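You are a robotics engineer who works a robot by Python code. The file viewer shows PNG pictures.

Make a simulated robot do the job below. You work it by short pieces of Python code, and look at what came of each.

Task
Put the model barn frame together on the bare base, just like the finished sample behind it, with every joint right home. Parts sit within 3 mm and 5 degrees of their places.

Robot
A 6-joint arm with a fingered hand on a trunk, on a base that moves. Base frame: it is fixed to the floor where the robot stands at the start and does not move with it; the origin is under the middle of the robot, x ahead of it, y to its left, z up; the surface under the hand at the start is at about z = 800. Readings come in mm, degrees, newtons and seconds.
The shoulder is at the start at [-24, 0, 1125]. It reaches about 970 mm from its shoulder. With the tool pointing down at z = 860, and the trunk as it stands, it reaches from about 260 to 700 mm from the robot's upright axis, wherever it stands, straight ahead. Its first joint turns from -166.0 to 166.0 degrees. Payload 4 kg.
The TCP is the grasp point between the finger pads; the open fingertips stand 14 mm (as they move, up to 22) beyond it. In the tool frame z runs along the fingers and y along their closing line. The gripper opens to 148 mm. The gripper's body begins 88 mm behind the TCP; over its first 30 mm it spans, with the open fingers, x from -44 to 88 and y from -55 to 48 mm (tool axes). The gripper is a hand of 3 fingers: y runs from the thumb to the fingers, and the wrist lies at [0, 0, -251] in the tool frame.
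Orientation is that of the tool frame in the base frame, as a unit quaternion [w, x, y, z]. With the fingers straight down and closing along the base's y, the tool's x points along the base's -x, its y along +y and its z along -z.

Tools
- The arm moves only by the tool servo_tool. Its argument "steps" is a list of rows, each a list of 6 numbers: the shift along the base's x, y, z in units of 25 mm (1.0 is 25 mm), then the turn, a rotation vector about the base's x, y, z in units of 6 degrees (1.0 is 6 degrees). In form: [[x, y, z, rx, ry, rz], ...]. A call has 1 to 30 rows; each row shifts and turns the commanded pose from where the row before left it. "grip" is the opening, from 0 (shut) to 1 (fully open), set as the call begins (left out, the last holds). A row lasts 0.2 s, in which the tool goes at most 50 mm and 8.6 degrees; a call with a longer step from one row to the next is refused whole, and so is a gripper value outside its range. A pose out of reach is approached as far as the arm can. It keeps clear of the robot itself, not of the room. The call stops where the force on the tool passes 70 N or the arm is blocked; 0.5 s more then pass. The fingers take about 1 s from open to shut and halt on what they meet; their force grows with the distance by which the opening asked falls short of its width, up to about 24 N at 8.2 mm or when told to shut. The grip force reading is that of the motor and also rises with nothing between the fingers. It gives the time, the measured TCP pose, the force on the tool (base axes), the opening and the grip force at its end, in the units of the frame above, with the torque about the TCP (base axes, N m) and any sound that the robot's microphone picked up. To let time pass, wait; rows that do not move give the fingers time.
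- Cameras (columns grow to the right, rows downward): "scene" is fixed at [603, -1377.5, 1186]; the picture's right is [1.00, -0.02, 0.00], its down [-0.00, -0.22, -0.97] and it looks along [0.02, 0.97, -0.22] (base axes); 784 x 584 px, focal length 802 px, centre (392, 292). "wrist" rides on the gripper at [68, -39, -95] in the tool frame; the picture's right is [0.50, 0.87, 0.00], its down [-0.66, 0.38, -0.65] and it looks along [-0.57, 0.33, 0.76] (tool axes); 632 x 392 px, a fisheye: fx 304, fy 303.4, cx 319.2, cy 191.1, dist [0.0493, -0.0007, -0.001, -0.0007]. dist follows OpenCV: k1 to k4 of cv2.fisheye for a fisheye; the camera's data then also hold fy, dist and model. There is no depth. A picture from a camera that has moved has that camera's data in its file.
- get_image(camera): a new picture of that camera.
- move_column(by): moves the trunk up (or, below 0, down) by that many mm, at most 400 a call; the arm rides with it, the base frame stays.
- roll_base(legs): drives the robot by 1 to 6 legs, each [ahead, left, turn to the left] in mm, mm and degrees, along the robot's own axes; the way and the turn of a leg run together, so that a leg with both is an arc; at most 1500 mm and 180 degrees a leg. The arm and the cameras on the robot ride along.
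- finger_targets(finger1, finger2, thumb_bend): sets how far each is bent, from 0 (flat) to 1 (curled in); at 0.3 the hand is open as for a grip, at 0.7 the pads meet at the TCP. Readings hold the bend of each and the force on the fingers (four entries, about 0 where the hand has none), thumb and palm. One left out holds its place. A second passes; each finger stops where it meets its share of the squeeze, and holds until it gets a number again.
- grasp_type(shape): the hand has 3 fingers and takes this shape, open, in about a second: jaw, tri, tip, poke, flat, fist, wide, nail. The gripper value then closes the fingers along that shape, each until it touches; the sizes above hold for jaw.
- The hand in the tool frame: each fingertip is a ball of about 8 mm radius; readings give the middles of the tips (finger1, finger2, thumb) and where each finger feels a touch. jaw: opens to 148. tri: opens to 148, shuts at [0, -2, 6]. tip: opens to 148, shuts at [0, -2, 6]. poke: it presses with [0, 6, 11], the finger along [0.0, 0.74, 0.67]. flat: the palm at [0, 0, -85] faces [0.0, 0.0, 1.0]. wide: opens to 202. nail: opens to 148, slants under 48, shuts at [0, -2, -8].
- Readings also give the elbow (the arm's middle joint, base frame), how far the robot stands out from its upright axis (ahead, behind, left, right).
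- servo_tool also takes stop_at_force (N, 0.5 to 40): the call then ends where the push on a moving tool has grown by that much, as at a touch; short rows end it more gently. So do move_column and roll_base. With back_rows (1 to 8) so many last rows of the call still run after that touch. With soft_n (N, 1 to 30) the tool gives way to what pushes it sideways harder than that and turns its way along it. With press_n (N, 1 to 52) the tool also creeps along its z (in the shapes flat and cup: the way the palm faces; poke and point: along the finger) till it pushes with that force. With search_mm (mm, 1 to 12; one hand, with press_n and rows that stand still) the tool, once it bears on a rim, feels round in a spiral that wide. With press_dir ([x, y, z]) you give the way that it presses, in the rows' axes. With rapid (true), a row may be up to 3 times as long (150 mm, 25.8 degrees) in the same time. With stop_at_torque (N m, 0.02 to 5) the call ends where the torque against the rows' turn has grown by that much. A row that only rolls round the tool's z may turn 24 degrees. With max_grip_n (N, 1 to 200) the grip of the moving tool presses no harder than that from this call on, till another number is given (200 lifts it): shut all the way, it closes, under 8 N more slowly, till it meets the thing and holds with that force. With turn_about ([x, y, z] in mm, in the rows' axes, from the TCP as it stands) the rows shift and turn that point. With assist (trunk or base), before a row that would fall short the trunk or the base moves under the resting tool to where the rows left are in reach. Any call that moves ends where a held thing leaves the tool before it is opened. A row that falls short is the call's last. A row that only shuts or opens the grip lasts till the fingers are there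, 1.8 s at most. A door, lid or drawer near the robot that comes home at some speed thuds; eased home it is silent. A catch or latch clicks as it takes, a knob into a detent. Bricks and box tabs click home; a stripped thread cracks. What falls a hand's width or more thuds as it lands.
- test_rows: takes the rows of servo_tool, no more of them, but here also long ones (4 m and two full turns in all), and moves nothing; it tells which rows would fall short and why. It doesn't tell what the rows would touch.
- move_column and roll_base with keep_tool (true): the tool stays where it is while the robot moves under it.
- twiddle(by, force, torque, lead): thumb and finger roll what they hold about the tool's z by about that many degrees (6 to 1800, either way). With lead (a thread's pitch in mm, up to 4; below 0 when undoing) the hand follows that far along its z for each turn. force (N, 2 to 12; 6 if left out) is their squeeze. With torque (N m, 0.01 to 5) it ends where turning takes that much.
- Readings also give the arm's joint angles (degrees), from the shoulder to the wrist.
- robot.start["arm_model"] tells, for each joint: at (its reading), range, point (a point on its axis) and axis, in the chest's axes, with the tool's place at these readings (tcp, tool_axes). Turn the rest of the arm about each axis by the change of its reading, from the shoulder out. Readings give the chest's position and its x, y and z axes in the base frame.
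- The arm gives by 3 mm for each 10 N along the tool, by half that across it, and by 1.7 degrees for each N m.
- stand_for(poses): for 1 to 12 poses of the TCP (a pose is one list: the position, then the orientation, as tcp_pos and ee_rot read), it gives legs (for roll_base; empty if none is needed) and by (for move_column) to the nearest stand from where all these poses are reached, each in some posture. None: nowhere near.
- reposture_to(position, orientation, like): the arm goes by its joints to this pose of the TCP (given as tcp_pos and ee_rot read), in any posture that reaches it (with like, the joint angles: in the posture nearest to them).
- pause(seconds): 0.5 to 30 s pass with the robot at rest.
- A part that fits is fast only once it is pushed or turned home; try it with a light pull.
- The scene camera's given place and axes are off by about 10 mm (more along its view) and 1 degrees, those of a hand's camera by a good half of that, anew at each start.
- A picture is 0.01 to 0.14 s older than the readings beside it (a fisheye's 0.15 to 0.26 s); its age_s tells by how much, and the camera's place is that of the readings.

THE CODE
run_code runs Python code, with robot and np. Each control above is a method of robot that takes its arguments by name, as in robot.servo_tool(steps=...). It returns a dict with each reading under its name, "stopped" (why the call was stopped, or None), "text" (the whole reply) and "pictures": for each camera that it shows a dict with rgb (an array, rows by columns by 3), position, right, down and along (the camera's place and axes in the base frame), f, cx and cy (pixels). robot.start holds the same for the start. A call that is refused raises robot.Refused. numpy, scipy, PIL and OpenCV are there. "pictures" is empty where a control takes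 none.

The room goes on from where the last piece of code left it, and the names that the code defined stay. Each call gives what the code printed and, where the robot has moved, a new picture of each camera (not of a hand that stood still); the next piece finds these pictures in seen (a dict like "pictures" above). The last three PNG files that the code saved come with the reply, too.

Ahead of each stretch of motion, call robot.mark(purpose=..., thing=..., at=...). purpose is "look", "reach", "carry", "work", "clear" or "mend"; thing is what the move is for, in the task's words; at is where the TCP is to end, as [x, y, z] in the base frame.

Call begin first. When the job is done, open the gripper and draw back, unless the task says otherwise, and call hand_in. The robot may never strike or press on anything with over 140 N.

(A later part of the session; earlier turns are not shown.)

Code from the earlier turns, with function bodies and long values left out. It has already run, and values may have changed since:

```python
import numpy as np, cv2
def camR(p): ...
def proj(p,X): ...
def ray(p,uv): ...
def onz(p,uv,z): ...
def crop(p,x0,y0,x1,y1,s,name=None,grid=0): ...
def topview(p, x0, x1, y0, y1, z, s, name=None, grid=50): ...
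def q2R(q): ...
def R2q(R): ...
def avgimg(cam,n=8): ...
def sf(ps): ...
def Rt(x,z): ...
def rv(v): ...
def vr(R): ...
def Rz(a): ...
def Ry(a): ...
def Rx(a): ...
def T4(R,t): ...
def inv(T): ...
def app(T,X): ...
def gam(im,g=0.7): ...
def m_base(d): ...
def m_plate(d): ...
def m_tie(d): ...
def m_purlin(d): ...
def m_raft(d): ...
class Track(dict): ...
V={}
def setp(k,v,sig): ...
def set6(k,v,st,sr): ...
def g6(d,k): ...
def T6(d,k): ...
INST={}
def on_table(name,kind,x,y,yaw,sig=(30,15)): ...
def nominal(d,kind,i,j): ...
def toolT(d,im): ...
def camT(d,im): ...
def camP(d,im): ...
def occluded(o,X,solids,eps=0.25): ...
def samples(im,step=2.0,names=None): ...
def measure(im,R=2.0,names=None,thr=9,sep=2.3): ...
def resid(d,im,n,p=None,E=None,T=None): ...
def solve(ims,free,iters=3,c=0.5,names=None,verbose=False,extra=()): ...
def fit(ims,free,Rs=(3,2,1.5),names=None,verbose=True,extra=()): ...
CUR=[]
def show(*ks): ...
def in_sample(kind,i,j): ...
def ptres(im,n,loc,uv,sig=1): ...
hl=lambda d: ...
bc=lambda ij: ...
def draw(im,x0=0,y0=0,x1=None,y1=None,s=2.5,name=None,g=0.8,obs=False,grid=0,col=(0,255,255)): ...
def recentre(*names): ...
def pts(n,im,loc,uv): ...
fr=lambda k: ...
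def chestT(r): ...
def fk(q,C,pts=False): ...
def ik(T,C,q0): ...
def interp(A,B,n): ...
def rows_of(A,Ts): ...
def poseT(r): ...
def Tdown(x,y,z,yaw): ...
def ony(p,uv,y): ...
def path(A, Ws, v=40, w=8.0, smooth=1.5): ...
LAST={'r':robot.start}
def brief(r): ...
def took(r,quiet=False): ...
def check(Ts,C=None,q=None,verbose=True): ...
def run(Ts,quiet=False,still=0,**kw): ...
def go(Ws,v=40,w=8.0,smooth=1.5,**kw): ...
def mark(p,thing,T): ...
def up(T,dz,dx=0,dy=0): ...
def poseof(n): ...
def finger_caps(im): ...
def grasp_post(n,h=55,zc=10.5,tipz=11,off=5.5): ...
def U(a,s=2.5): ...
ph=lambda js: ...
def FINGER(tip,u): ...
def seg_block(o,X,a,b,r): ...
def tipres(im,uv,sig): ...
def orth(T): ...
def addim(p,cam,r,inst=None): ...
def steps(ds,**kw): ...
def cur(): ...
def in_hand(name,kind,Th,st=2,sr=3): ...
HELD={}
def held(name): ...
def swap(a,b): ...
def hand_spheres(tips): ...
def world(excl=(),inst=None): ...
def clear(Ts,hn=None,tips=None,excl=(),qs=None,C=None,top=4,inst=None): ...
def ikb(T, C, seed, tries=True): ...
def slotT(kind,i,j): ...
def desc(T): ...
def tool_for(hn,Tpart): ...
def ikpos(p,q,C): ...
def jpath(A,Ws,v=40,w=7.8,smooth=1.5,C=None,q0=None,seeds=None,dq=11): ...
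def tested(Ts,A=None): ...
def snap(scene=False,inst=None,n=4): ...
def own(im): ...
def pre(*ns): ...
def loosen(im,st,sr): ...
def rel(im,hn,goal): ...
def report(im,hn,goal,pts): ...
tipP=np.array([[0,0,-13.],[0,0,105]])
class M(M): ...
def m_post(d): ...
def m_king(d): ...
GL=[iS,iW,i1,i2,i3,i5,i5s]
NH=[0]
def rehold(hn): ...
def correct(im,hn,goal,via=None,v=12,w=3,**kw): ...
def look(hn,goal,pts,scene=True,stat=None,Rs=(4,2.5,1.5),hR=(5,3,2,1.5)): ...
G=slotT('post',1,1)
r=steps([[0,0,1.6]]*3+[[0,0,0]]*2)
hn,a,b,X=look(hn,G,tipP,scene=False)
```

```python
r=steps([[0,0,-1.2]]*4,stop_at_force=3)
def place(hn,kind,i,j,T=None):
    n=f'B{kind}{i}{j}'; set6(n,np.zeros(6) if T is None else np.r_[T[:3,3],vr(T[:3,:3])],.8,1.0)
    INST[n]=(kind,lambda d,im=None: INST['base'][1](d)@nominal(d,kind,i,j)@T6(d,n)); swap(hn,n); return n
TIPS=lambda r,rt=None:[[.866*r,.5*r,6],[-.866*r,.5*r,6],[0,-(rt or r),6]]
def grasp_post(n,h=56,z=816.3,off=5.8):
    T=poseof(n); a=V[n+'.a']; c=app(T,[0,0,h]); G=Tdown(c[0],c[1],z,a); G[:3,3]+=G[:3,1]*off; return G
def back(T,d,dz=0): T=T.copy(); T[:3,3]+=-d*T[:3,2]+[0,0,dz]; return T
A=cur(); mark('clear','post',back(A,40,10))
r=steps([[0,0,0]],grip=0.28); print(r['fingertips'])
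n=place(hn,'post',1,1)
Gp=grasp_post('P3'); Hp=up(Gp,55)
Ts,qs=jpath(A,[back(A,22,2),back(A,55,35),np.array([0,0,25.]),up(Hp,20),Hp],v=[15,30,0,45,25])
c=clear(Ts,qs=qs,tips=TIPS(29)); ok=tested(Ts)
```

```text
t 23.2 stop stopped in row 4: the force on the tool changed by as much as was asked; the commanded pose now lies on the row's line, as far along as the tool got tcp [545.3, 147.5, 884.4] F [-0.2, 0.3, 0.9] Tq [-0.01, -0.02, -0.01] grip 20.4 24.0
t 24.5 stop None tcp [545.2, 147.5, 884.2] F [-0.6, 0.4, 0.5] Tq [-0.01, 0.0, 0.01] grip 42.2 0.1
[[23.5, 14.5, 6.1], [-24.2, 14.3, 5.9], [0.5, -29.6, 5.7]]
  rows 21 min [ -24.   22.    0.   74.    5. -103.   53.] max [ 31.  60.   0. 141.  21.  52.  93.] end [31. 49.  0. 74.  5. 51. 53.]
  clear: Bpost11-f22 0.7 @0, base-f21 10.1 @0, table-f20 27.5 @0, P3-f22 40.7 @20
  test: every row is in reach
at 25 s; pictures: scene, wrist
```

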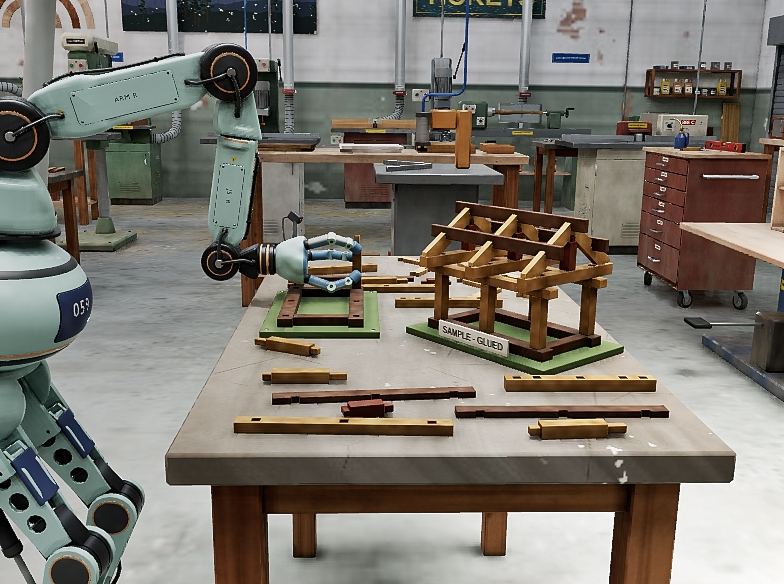

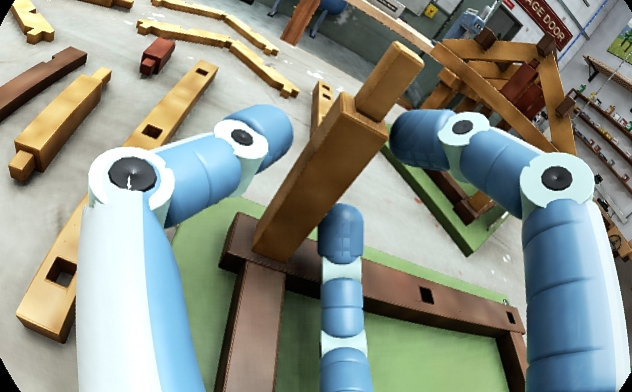

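```python
def locate(names=(),Rs=(4,2.5,1.5),scene=False,st=1.5,sr=.4,nR=(4,2.5,1.5)):
    a=snap(scene); ims=list(a) if scene else [a]; a=ims[0]; loosen(a,st,sr)
    fit([a],own(a),Rs=Rs,names=[n for n in CUR if n not in names]); show('im%d'%a['id'])
    if names: fit(ims,pre(*names),Rs=nR,names=list(names)); show(*names)
    return ims if scene else a
a=locate(['Bpost11']); GL.append(a)
mark('reach','post',Hp); r=run(Ts)
a=locate(['P3']); draw(a,name='a.png'); GL.append(a)
```

```text
n 2392 med 0.186 step 0.002
im19.0=-0.51(0.04)  im19.1=0.58(0.03)  im19.2=0.25(0.03)  im19.3=-0.12(0.01)  im19.4=0.06(0.01)  im19.5=0.18(0.01)
n 309 med 0.244 step 0.01
Bpost11.0=-0.10(0.17)  Bpost11.1=0.16(0.09)  Bpost11.2=0.18(0.05)  Bpost11.3=0.02(0.09)  Bpost11.4=-0.07(0.22)  Bpost11.5=-0.42(0.44)
t 29.1 stop None tcp [506.0, -321.4, 872.5] F [-0.3, 0.3, 0.8] Tq [-0.02, -0.05, -0.01] grip 41.7 0.0
n 539 med 0.147 step 0.006
im20.0=0.56(0.09)  im20.1=0.63(0.09)  im20.2=-0.43(0.05)  im20.3=0.09(0.03)  im20.4=0.02(0.05)  im20.5=0.19(0.02)
n 250 med 0.213 step 0.001
P3.x=490.58(0.07)  P3.y=-316.75(0.06)  P3.a=2.29(0.08)
at 29 s; pictures: scene, wrist, a.png
```

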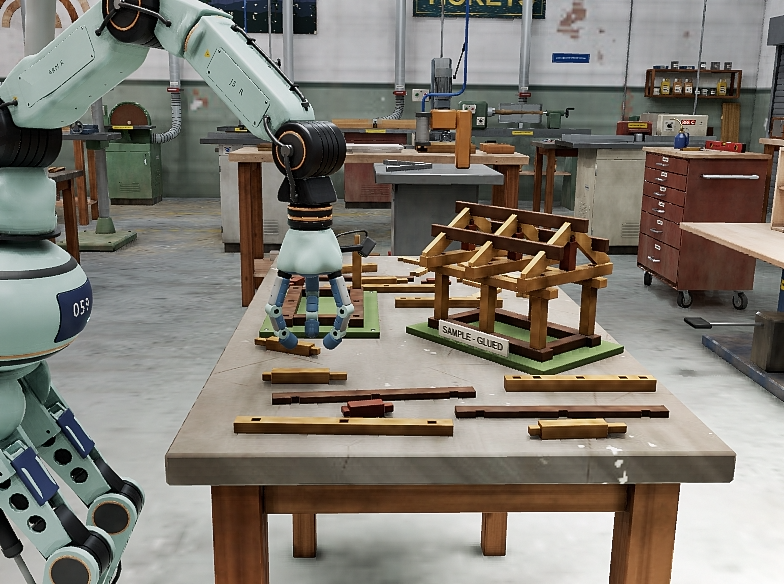

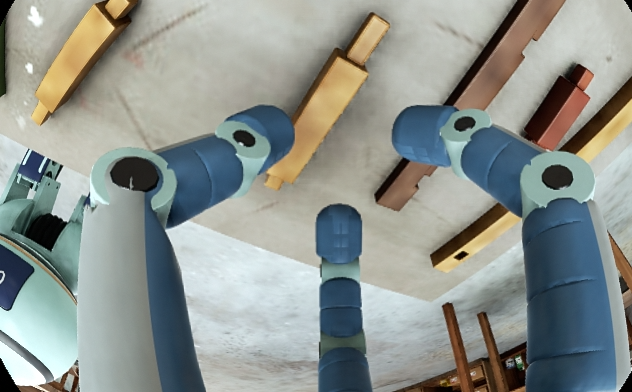

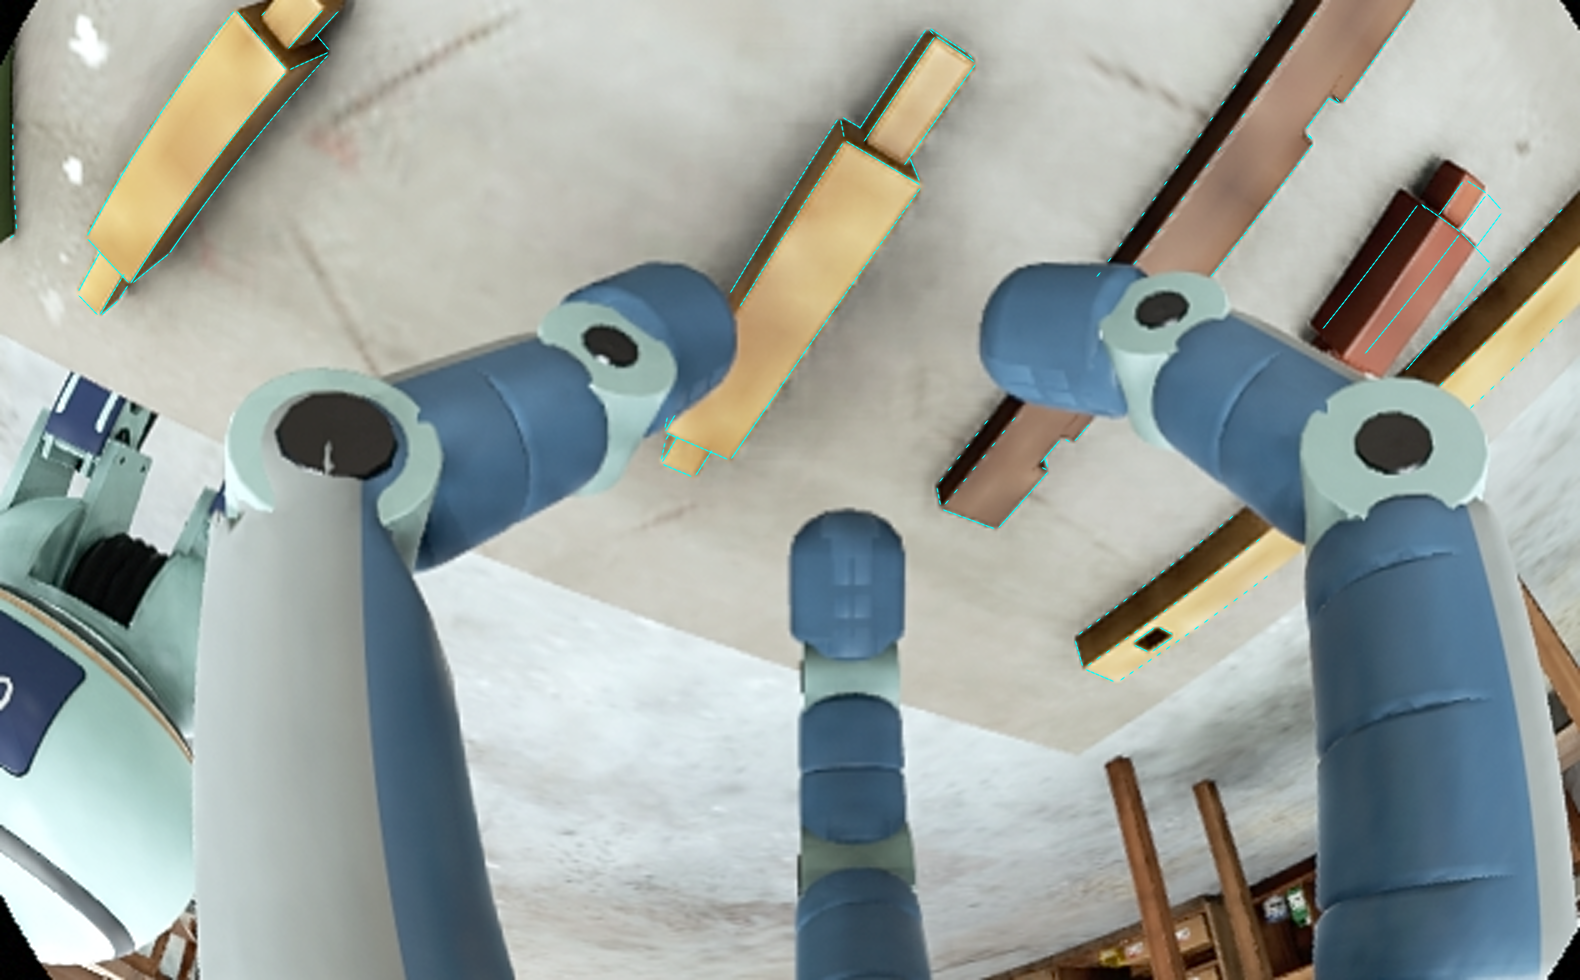

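```python
def move_from(im,Ws,v=25,w=6,smooth=1.5,**kw):
    Tt=toolT(V,im); return took(robot.servo_tool(steps=rows_of(Tt,path(Tt,Ws,v=v,w=w,smooth=smooth)),**kw))
def hand(): r=LAST['r']; print('  bend',r['bend'],'forces',r['finger forces'],'tips',r['fingertips'],'touch',r.get('touch'))
Gp=grasp_post('P3',z=817.0); mark('reach','post',Gp)
r=move_from(a,[up(Gp,12),Gp],v=[28,12])
r=steps([[0,0,0]],grip=0.13); hand()
def grab(n,kind,Rs=(6,4,2.5,1.5)):
    a=snap(); loosen(a,1.5,.4); fit([a],own(a),Rs=(4,2.5,1.5),names=[m for m in CUR if m!=n]); show('im%d'%a['id'])
    NH[0]+=1; hn=n+'h%d_'%NH[0]; T0=poseof(n); in_hand(hn,kind,inv(toolT(V,a))@T0); swap(n,hn); a['inst']=list(CUR)
    fit([a],pre(hn),Rs=Rs,names=[hn]); show(hn); print(held(hn)[:3]); return hn,a
hn,a=grab('P3','post'); draw(a,200,20,470,320,4,'a.png');
```

```text
t 30.4 stop None tcp [507.9, -322.0, 815.7] F [0.3, -0.3, -0.7] Tq [0.0, -0.02, -0.01] grip 41.7 0.0
t 31.9 stop None tcp [507.9, -321.9, 816.0] F [0.1, -0.9, 0.1] Tq [0.02, 0.0, -0.02] grip 23.7 15.6
  bend [0.71, 0.71, 0.63] forces [14.9, 0.1, 0.1, 0.0, 15.8, 0.0] tips [[5.4, 7.9, 1.0], [-5.8, 7.4, 0.7], [0.2, -20.2, 4.6]] touch [[2.9, 5.0, 3.4], None, [-0.3, -14.8, 5.0]]
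n 383 med 0.114 step 0.001
im21.0=-0.29(0.04)  im21.1=-0.12(0.07)  im21.2=0.48(0.04)  im21.3=-0.09(0.03)  im21.4=0.09(0.04)  im21.5=0.17(0.02)
n 260 med 0.388 step 0.339
P3h6_.0=-0.77(0.16)  P3h6_.1=0.17(0.08)  P3h6_.2=-0.38(0.18)  P3h6_.3=0.53(0.12)  P3h6_.4=0.06(0.30)  P3h6_.5=-2.60(0.60)
[[ -0.01   0.01   1.   -57.16]
 [  0.04  -1.     0.01  -6.02]
 [  1.     0.04   0.01   7.56]]
at 32 s; pictures: scene, wrist, a.png
```

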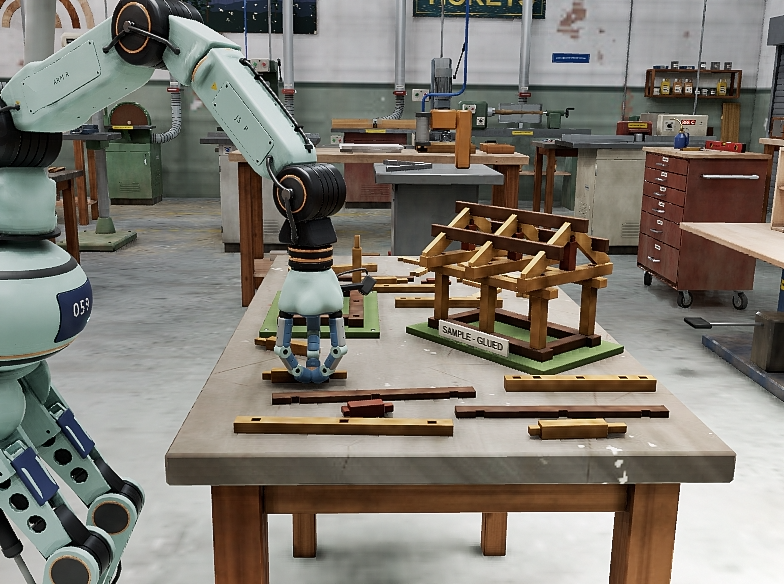

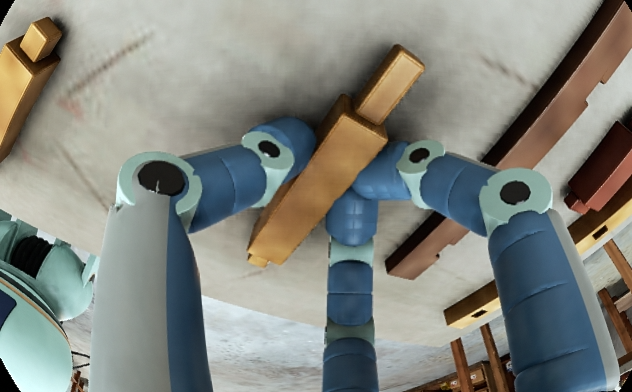

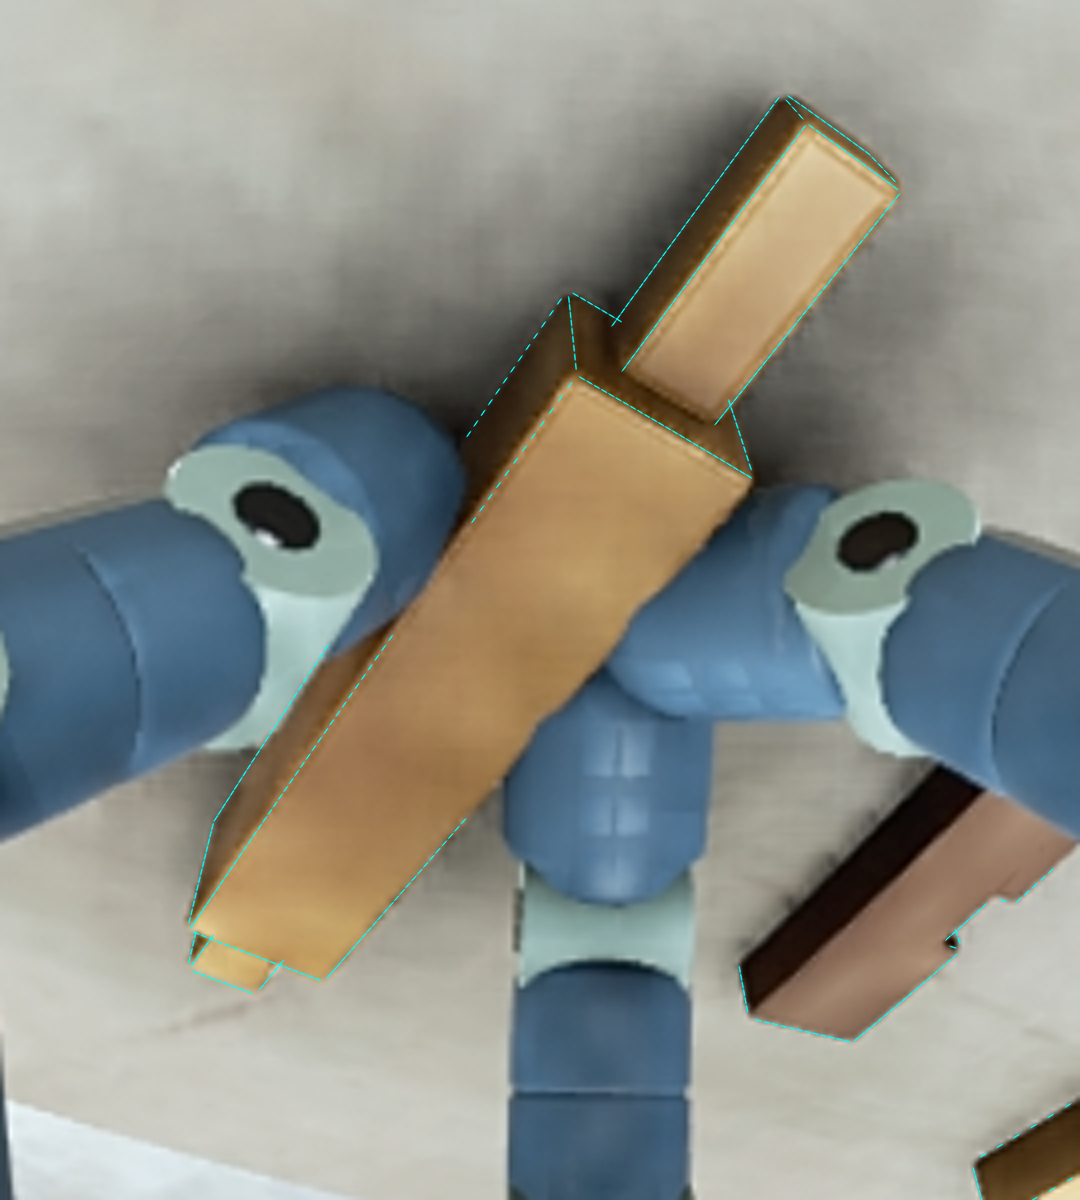

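```python
def carry_post(hn,G,lift=70,bow=(-10,0,25.),hov=19,pre_=(-12,0,22),thing='post',extra=[]):
    Tg=tool_for(hn,G); A=cur(); Hv=up(Tg,hov)
    Ts,qs=jpath(A,[up(A,lift)]+extra+[np.array(bow),up(Hv,pre_[2],pre_[0],pre_[1]),Hv],v=[25]+[45]*len(extra)+[0,45,14])
    c=clear(Ts[2:],hn,qs=qs[2:]); ok=tested(Ts); return Ts,c,ok
G=slotT('post',1,0); Ts,c,ok=carry_post(hn,G)
if c>4 and ok:
    mark('carry','post',Ts[-1]); r=run(Ts); hand()
    hn,a,b,X=look(hn,G,tipP,hR=(7,4,2.5,1.5)); draw(a,name='a.png')
```

```text
rows 21 min [  -4.   24.    0.   73.   -0. -102.   53.] max [ 31.  58.   0. 138.   5.  51.  89.] end [  -4.   58.    0.  126.   -0. -102.   89.]
  clear: base-held 6.1 @18, base-palm 30.3 @18, table-held 34.1 @18, Bpost11-th1 54.2 @18
  test: every row is in reach
t 36.5 stop None tcp [547.5, 41.9, 904.3] F [0.9, 0.9, 0.7] Tq [-0.01, 0.02, 0.03] grip 22.5 9.7
  bend [0.71, 0.71, 0.63] forces [7.7, 6.7, 0.1, 0.0, 9.2, 0.0] tips [[6.1, 8.6, 1.2], [-6.7, 7.9, 1.8], [-0.1, -20.6, 5.2]] touch [[4.2, 3.8, 2.2], [-3.8, 5.1, 2.1], [0.2, -14.1, 5.2]]
n 1997 med 0.21 step 0.002
n 260 med 0.199 step 0.007
  rel [-0.53  0.08 20.08] rot [ 0.39 -1.62 -2.66]  pts [[-0.16, 0.16, 20.08], [-3.51, -0.56, 20.03]]
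n 279 med 0.346 step 0.064
  rel [-0.24 -0.02 19.79] rot [ 0.56 -1.11 -2.13]  pts [[0.02, 0.1, 19.79], [-2.28, -1.01, 19.76]]
im22.0=-0.32(0.03)  im22.1=0.19(0.04)  im22.2=-1.01(0.03)  im22.3=-0.12(0.01)  im22.4=0.10(0.01)  im22.5=0.22(0.01)
  in hand [-56.89  -6.27   9.07] rot [126.54   5.36 124.39]
at 37 s; pictures: scene, wrist, a.png
```

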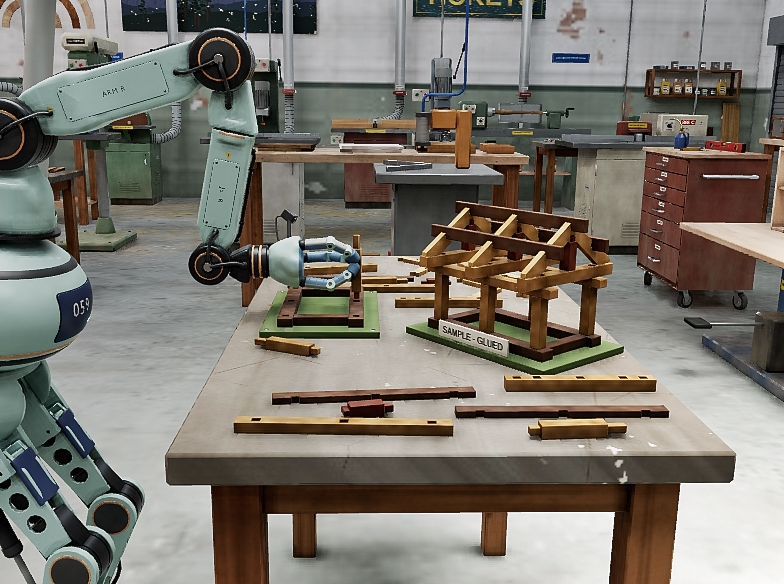

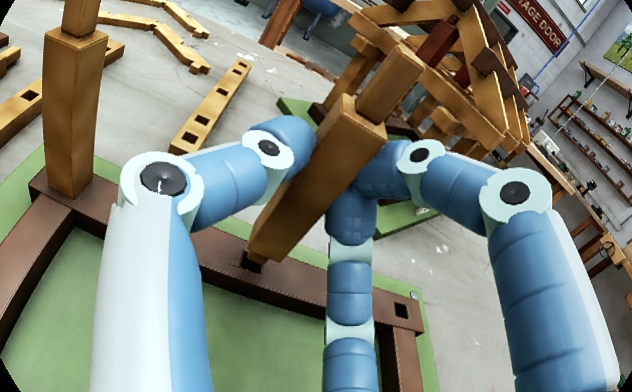

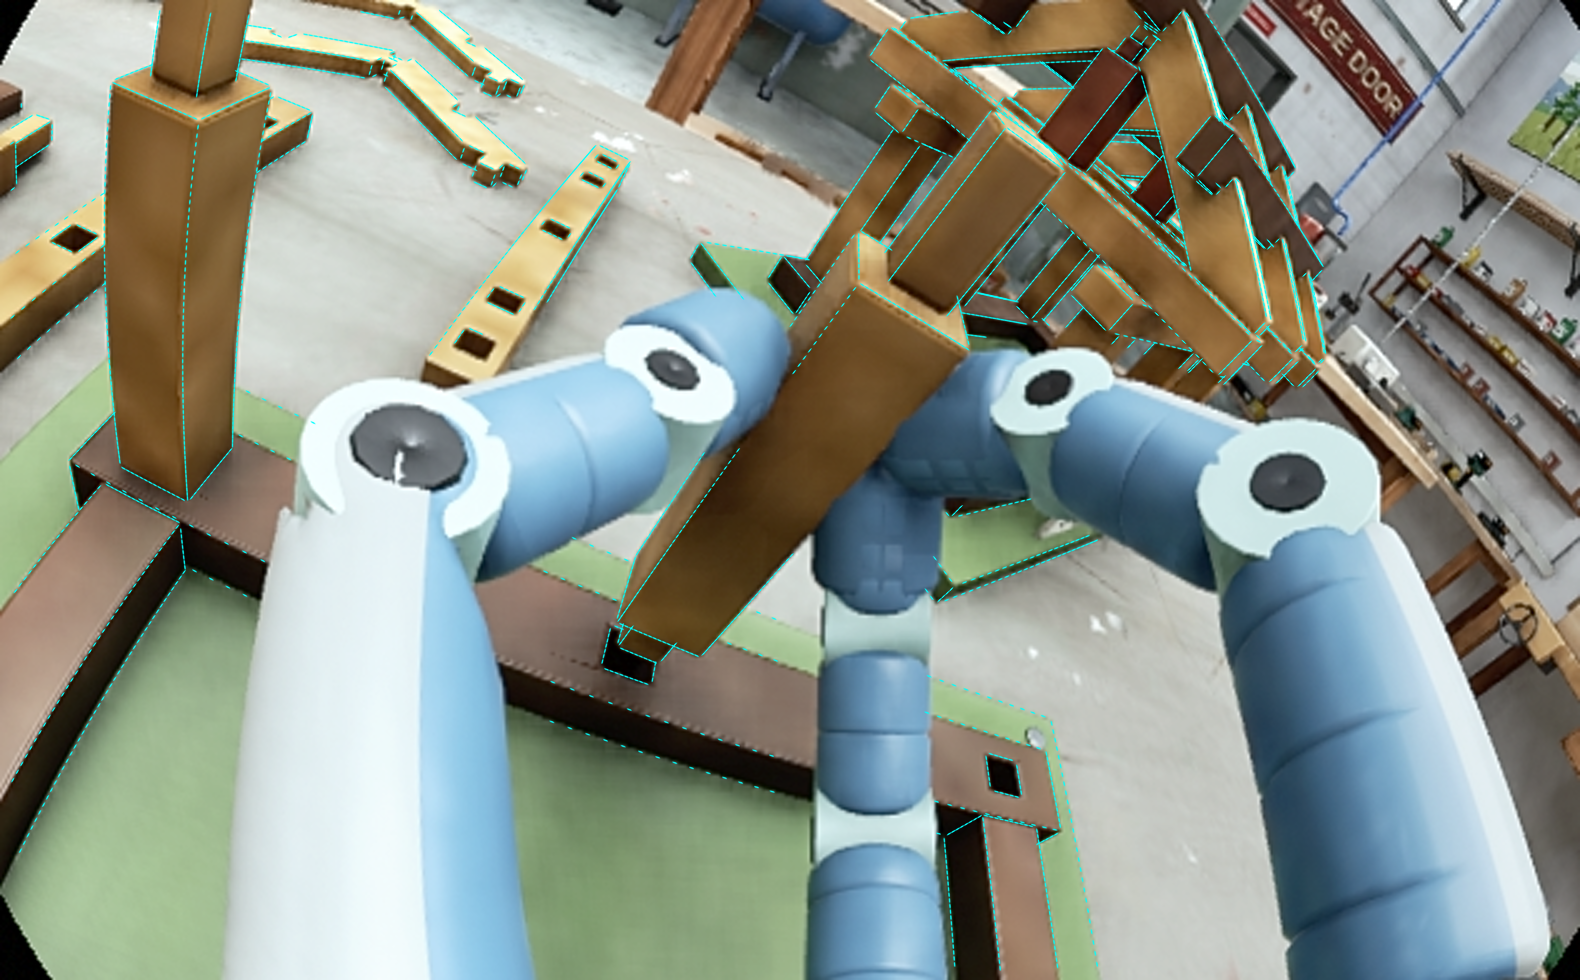

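```python
def lower(X,G,pts,depth=None,f=4,step=1.5,over=2.5,rot=False):
    e=(app(X,pts)-pts).mean(0) if pts.shape[0]>2 or abs(pts[0,2]-pts[-1,2])<1 else (app(X,pts)-pts)[0]
    d=-(G[:3,:3]@np.r_[e[:2],0]); n=int(np.ceil((e[2]+over)/step))
    return steps([[d[0],d[1],-.3]]+[[0,0,-step]]*n,stop_at_force=f)
r=correct(a,hn,up(G,14.6))
hn,a,b,X=look(hn,G,tipP)
e=(app(X,tipP)-tipP)[0]
if np.abs(e[:2]).max()<1.2:
    mark('work','post',tool_for(hn,G)); r=lower(X,G,tipP)
    hn,a,b,X=look(hn,G,tipP)
```

```text
t 37.4 stop None tcp [548.4, 44.0, 896.6] F [0.0, 0.3, -1.0] Tq [0.0, -0.03, -0.03] grip 22.6 10.5
n 1942 med 0.229 step 0.002
n 260 med 0.219 step 0.004
  rel [ 0.74  0.4  12.8 ] rot [-0.7  -0.9   0.64]  pts [[0.94, 0.25, 12.8], [-0.93, 1.67, 12.78]]
n 307 med 0.256 step 0.065
  rel [ 0.45  0.48 12.78] rot [-0.6  -0.57  0.45]  pts [[0.58, 0.35, 12.78], [-0.6, 1.58, 12.77]]
im24.0=-0.36(0.03)  im24.1=0.62(0.04)  im24.2=-0.89(0.03)  im24.3=-0.12(0.01)  im24.4=0.11(0.01)  im24.5=0.30(0.01)
  in hand [-56.76  -6.19   8.88] rot [126.95   4.81 124.11]
t 40.3 stop stopped in row 12: the force on the tool changed by as much as was asked; the commanded pose now lies on the row's line, as far along as the tool got tcp [548.7, 41.4, 884.9] F [-0.1, 0.3, 1.8] Tq [0.0, -0.02, 0.02] grip 22.7 9.6
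n 2400 med 0.23 step 0.012
n 242 med 0.237 step 0.017
  rel [ 0.39 -0.18  0.03] rot [-0.1  -0.4   1.08]  pts [[0.48, -0.2, 0.03], [-0.34, -0.01, 0.03]]
n 261 med 0.225 step 0.049
  rel [ 0.16 -0.11  0.04] rot [-0.05 -0.25  0.78]  pts [[0.22, -0.12, 0.04], [-0.29, -0.02, 0.04]]
im26.0=-1.77(0.04)  im26.1=0.12(0.04)  im26.2=0.45(0.04)  im26.3=-0.09(0.01)  im26.4=0.06(0.01)  im26.5=0.24(0.01)
  in hand [-56.51  -6.36   8.32] rot [126.97   4.97 124.85]
at 40 s; pictures: scene, wrist
```

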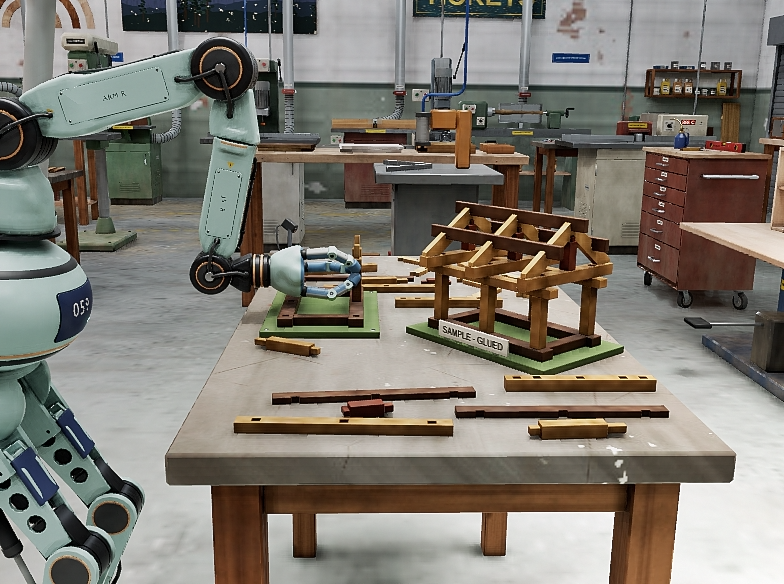

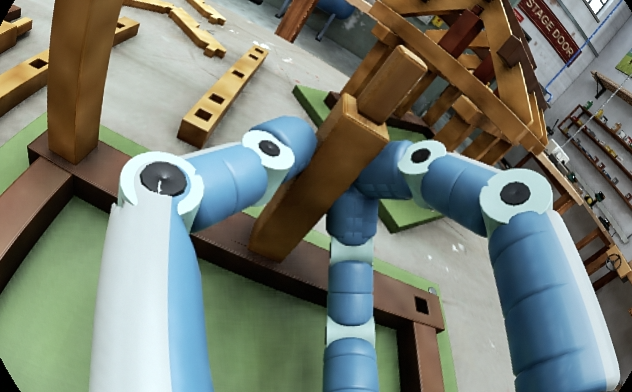

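```python
GL.append(a)
A=cur(); mark('clear','post',back(A,55,35))
r=steps([[0,0,0]],grip=0.32); n=place(hn,'post',1,0)
a=locate([n])
Gp=grasp_post('P1',h=54,z=817,off=4.5); Hp=up(Gp,55)
Ts,qs=jpath(A,[back(A,22,2),back(A,55,35),np.array([0,0,25.]),up(Hp,20),Hp],v=[15,30,0,45,25])
c=clear(Ts,qs=qs); ok=tested(Ts)
if ok and clear(Ts[2:],qs=qs[2:])>5:
    mark('reach','post',Hp); r=run(Ts); a=locate(['P1']); draw(a,name='a.png'); GL.append(a)
```

```text
t 41.5 stop None tcp [548.8, 41.4, 884.5] F [0.1, 0.3, 0.6] Tq [-0.02, -0.01, 0.03] grip 46.9 0.1
n 2345 med 0.246 step 0.012
im28.0=-1.74(0.04)  im28.1=0.08(0.04)  im28.2=0.36(0.04)  im28.3=-0.05(0.01)  im28.4=0.05(0.01)  im28.5=0.24(0.01)
n 312 med 0.231 step 0.006
Bpost10.0=0.08(0.16)  Bpost10.1=-0.10(0.08)  Bpost10.2=0.09(0.05)  Bpost10.3=-0.00(0.08)  Bpost10.4=-0.21(0.21)  Bpost10.5=0.56(0.39)
  rows 29 min [  -2.   19.    0.  104.   -5. -107.  -87.] max [ 20.  60.   0. 144.   4.  36.  88.] end [ 20.  34.   0. 104.   4.  35. -87.]
  clear: Bpost10-f12 3.1 @0, base-f21 10.9 @0, table-f20 29.4 @0, P1-f12 41.0 @28
  test: every row is in reach
  clear: Bpost10-f22 23.8 @0, base-f20 25.8 @0, P1-f12 41.0 @26, table-f20 47.5 @0
t 47.7 stop None tcp [449.0, -166.7, 870.5] F [0.8, -0.3, 0.2] Tq [0.0, 0.0, 0.05] grip 47.5 0.1
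n 1401 med 0.145 step 0.002
im29.0=-0.98(0.06)  im29.1=-1.10(0.07)  im29.2=-2.78(0.06)  im29.3=-0.07(0.01)  im29.4=0.20(0.02)  im29.5=0.00(0.01)
n 258 med 0.22 step 0.003
P1.x=459.81(0.07)  P1.y=-177.56(0.06)  P1.a=153.74(0.07)
at 48 s; pictures: scene, wrist, a.png
```

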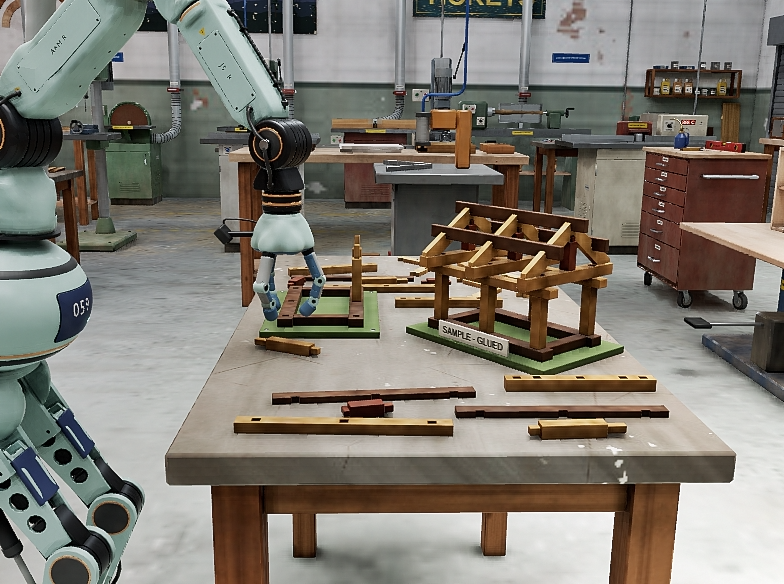

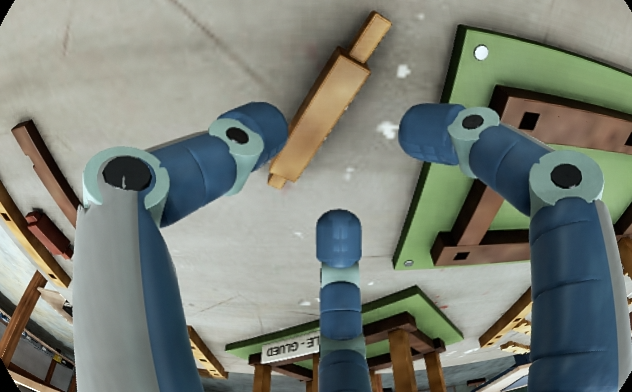

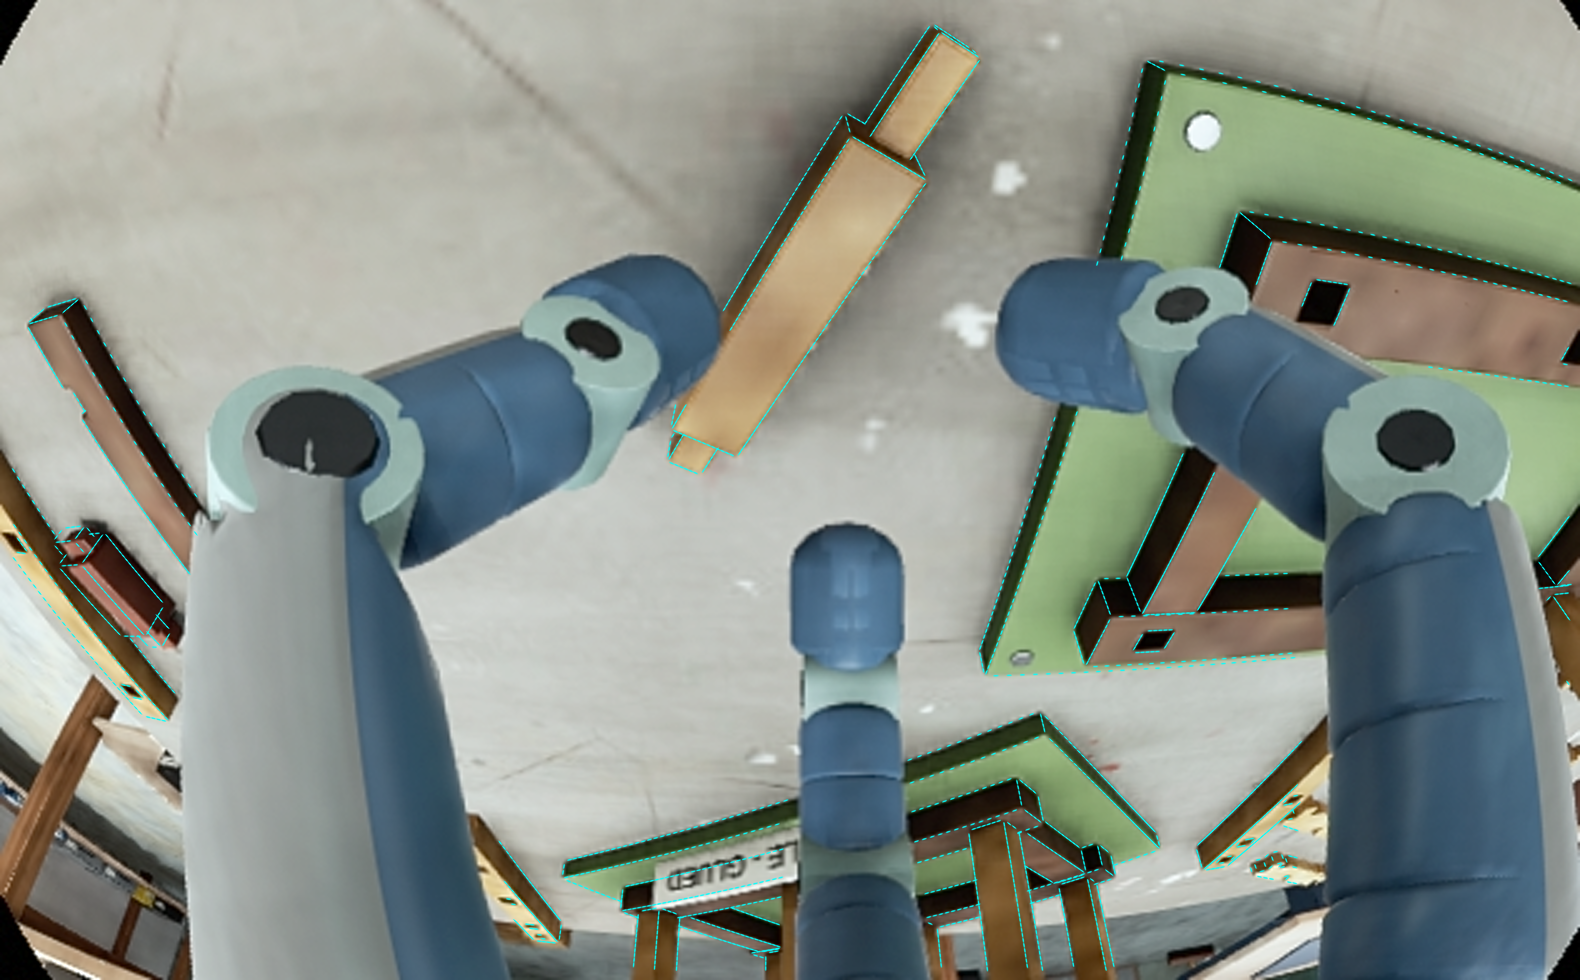

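```python
Gp=grasp_post('P1',h=54,z=817,off=4.5); mark('reach','post',Gp)
r=move_from(a,[up(Gp,12),Gp],v=[28,12])
r=took(robot.finger_targets(finger1=0.63,finger2=0.63,thumb_bend=0.69)); hand(); print(r['text'])
hn,a=grab('P1','post'); draw(a,200,20,470,320,4,'a.png');
```

```text
t 48.9 stop None tcp [450.2, -166.2, 816.1] F [0.1, -0.2, 1.0] Tq [0.02, 0.0, 0.02] grip 47.5 0.0
t 50.2 stop None tcp [449.5, -166.6, 817.4] F [-0.2, -1.2, 6.4] Tq [-0.01, 0.02, -0.03] grip 18.2 20.7
  bend [0.61, 0.61, 0.7] forces [11.3, 9.3, 0.0, 0.2, 20.2, 0.0] tips [[18.1, 16.6, 6.6], [-18.1, 16.2, 7.2], [0.0, -12.2, 7.2]] touch [[18.9, 10.3, 8.6], [-17.4, 11.0, 7.5], [0.1, -7.0, 8.7]]
time_s: 50.2
tcp_pos: [449.5, -166.6, 817.4]
ee_rot: [0.001, 0.225, 0.974, -0.005]
force: [-0.2, -1.2, 6.4]
mean force: [-0.85, -1.68, 5.16]
wrist_torque: [-0.01, 0.02, -0.03]
grip_width: 18.2
finger_force: 20.7
shape: fingers
bend: [0.61, 0.61, 0.7]
finger forces: [11.3, 9.3, 0.0, 0.2, 20.2, 0.0]
fingertips: [[18.1, 16.6, 6.6], [-18.1, 16.2, 7.2], [0.0, -12.2, 7.2]]
touch: [[18.9, 10.3, 8.6], [-17.4, 11.0, 7.5], [0.1, -7.0, 8.7]]
joint angles: [19.1, 40.1, 0.0, 103.7, 4.3, 28.8, -86.6]
elbow: [262.4, -90.5, 1350.8]
trunk travel left (down, up): [-275.0, 42.0]
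robot x, y, heading: [1.2, 0.9, 0.1]
stands out: [513.0, 278.0, 350.0, 260.0]
chest position: [-55.3, 0.7, 1130.0]
chest axes: [[0.9913, 0.0001, -0.1319], [-0.0001, 1.0, 0.0], [0.1319, 0.0, 0.9913]]
n 813 med 0.156 step 0.011
im30.0=-0.27(0.06)  im30.1=-1.46(0.08)  im30.2=1.14(0.06)  im30.3=0.07(0.01)  im30.4=0.13(0.02)  im30.5=0.14(0.02)
n 34 med 0.697 step 0.109
P1h10_.0=0.16(0.19)  P1h10_.1=2.27(0.16)  P1h10_.2=-0.25(0.13)  P1h10_.3=1.32(0.20)  P1h10_.4=-1.64(0.46)  P1h10_.5=-0.66(1.46)
[[  0.03   0.03   1.   -53.5 ]
 [  0.02  -1.     0.03  -6.25]
 [  1.     0.02  -0.03   9.1 ]]
at 50 s; pictures: scene, wrist, a.png
```

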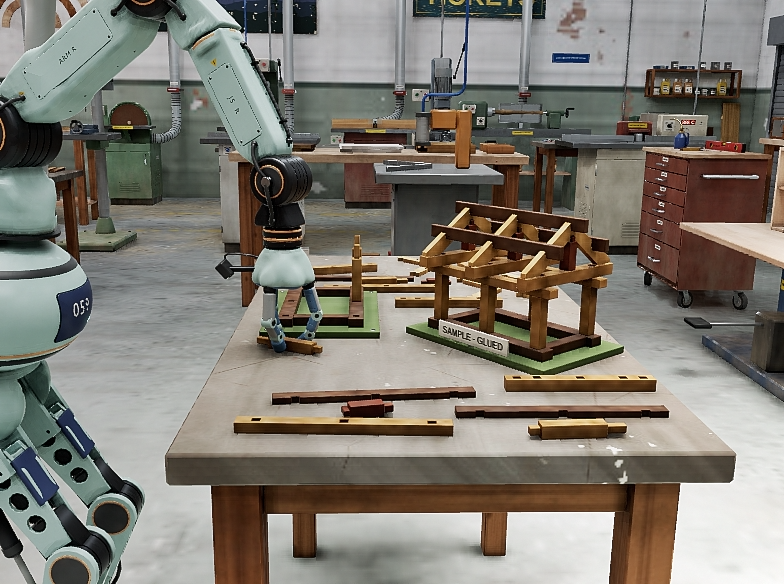

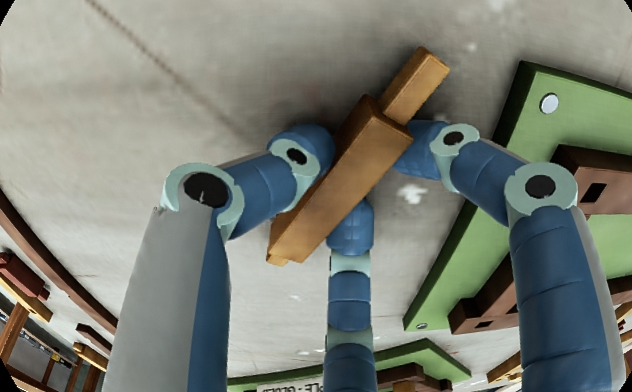

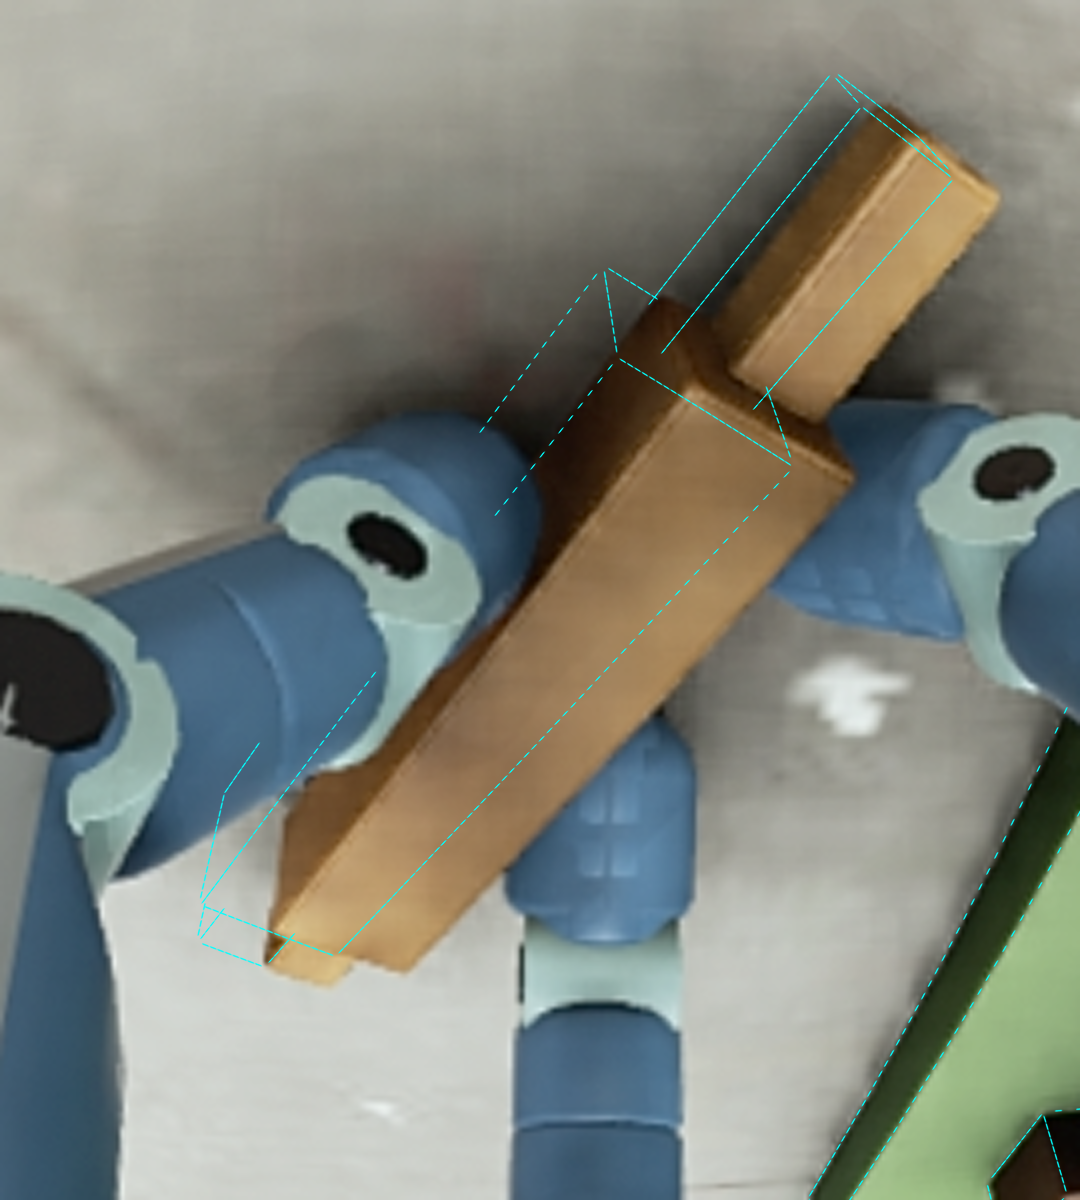

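```python
def centre_y(T,c_local):
    t=np.array(LAST['r']['fingertips']); yc=((t[0,1]+t[1,1])/2+t[2,1])/2; T=T.copy(); T[1,3]+=yc-app(T,c_local)[1]; return T
def refit_hand(hn,a,Th,Rs=(6,4,2.5,1.5)):
    in_hand(hn,INST[hn][0],Th); fit([a],pre(hn),Rs=Rs,names=[hn]); show(hn); print(held(hn)[:3])
refit_hand(hn,a,centre_y(HELD[hn],[0,0,54])); draw(a,200,20,470,320,4,'b.png')
G=slotT('post',1,-1); Ts,c,ok=carry_post(hn,G,hov=18,pre_=(-15,-8,22))
if c>4 and ok:
    mark('carry','post',Ts[-1]); r=run(Ts); hand()
    hn,a,b,X=look(hn,G,tipP,hR=(7,4,2.5,1.5)); draw(a,name='a.png')
```

```text
n 252 med 0.214 step 0.006
P1h10_.0=-0.47(0.11)  P1h10_.1=-0.21(0.07)  P1h10_.2=0.38(0.10)  P1h10_.3=-0.24(0.14)  P1h10_.4=-0.02(0.25)  P1h10_.5=2.31(0.63)
[[  0.    -0.     1.   -52.88]
 [ -0.03  -1.    -0.     2.16]
 [  1.    -0.03  -0.     8.44]]
  rows 31 min [   9.   21.    0.  104.  -10. -101.  -86.] max [ 19.  58.   0. 139.   4.  35.  90.] end [   9.   58.    0.  125.   -9. -101.   90.]
  clear: base-held 5.0 @28, base-f20 18.5 @28, table-held 33.1 @28, table-f20 43.9 @28
  test: every row is in reach
t 53.8 stop None tcp [485.4, -110.7, 927.8] F [-0.6, -0.4, -0.8] Tq [0.01, -0.02, 0.0] grip 17.8 22.1
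t 57.2 stop None tcp [550.8, -53.7, 894.2] F [0.8, -0.5, -0.2] Tq [0.01, -0.03, 0.01] grip 18.0 22.9
  bend [0.61, 0.61, 0.69] forces [11.3, 11.3, 0.0, 0.0, 22.8, 0.1] tips [[18.1, 16.6, 6.6], [-18.1, 16.2, 7.2], [0.0, -12.2, 7.2]] touch [[18.9, 11.2, 6.9], [-18.0, 10.7, 5.7], [0.0, -6.3, 7.5]]
n 1580 med 0.216 step 0.002
n 211 med 0.257 step 0.004
  rel [ 0.55  1.09 14.56] rot [-0.07 -1.09  1.17]  pts [[0.8, 1.08, 14.56], [-1.44, 1.19, 14.54]]
n 243 med 0.231 step 0.022
  rel [ 0.54  1.08 14.55] rot [ 0.02 -0.92  1.33]  pts [[0.75, 1.09, 14.55], [-1.16, 1.04, 14.53]]
im31.0=-0.65(0.04)  im31.1=-0.32(0.03)  im31.2=-0.23(0.04)  im31.3=-0.08(0.01)  im31.4=0.21(0.01)  im31.5=0.26(0.01)
  in hand [-53.01   2.49   8.39] rot [-126.49    4.22 -124.88]
at 57 s; pictures: scene, wrist, b.png, a.png
```

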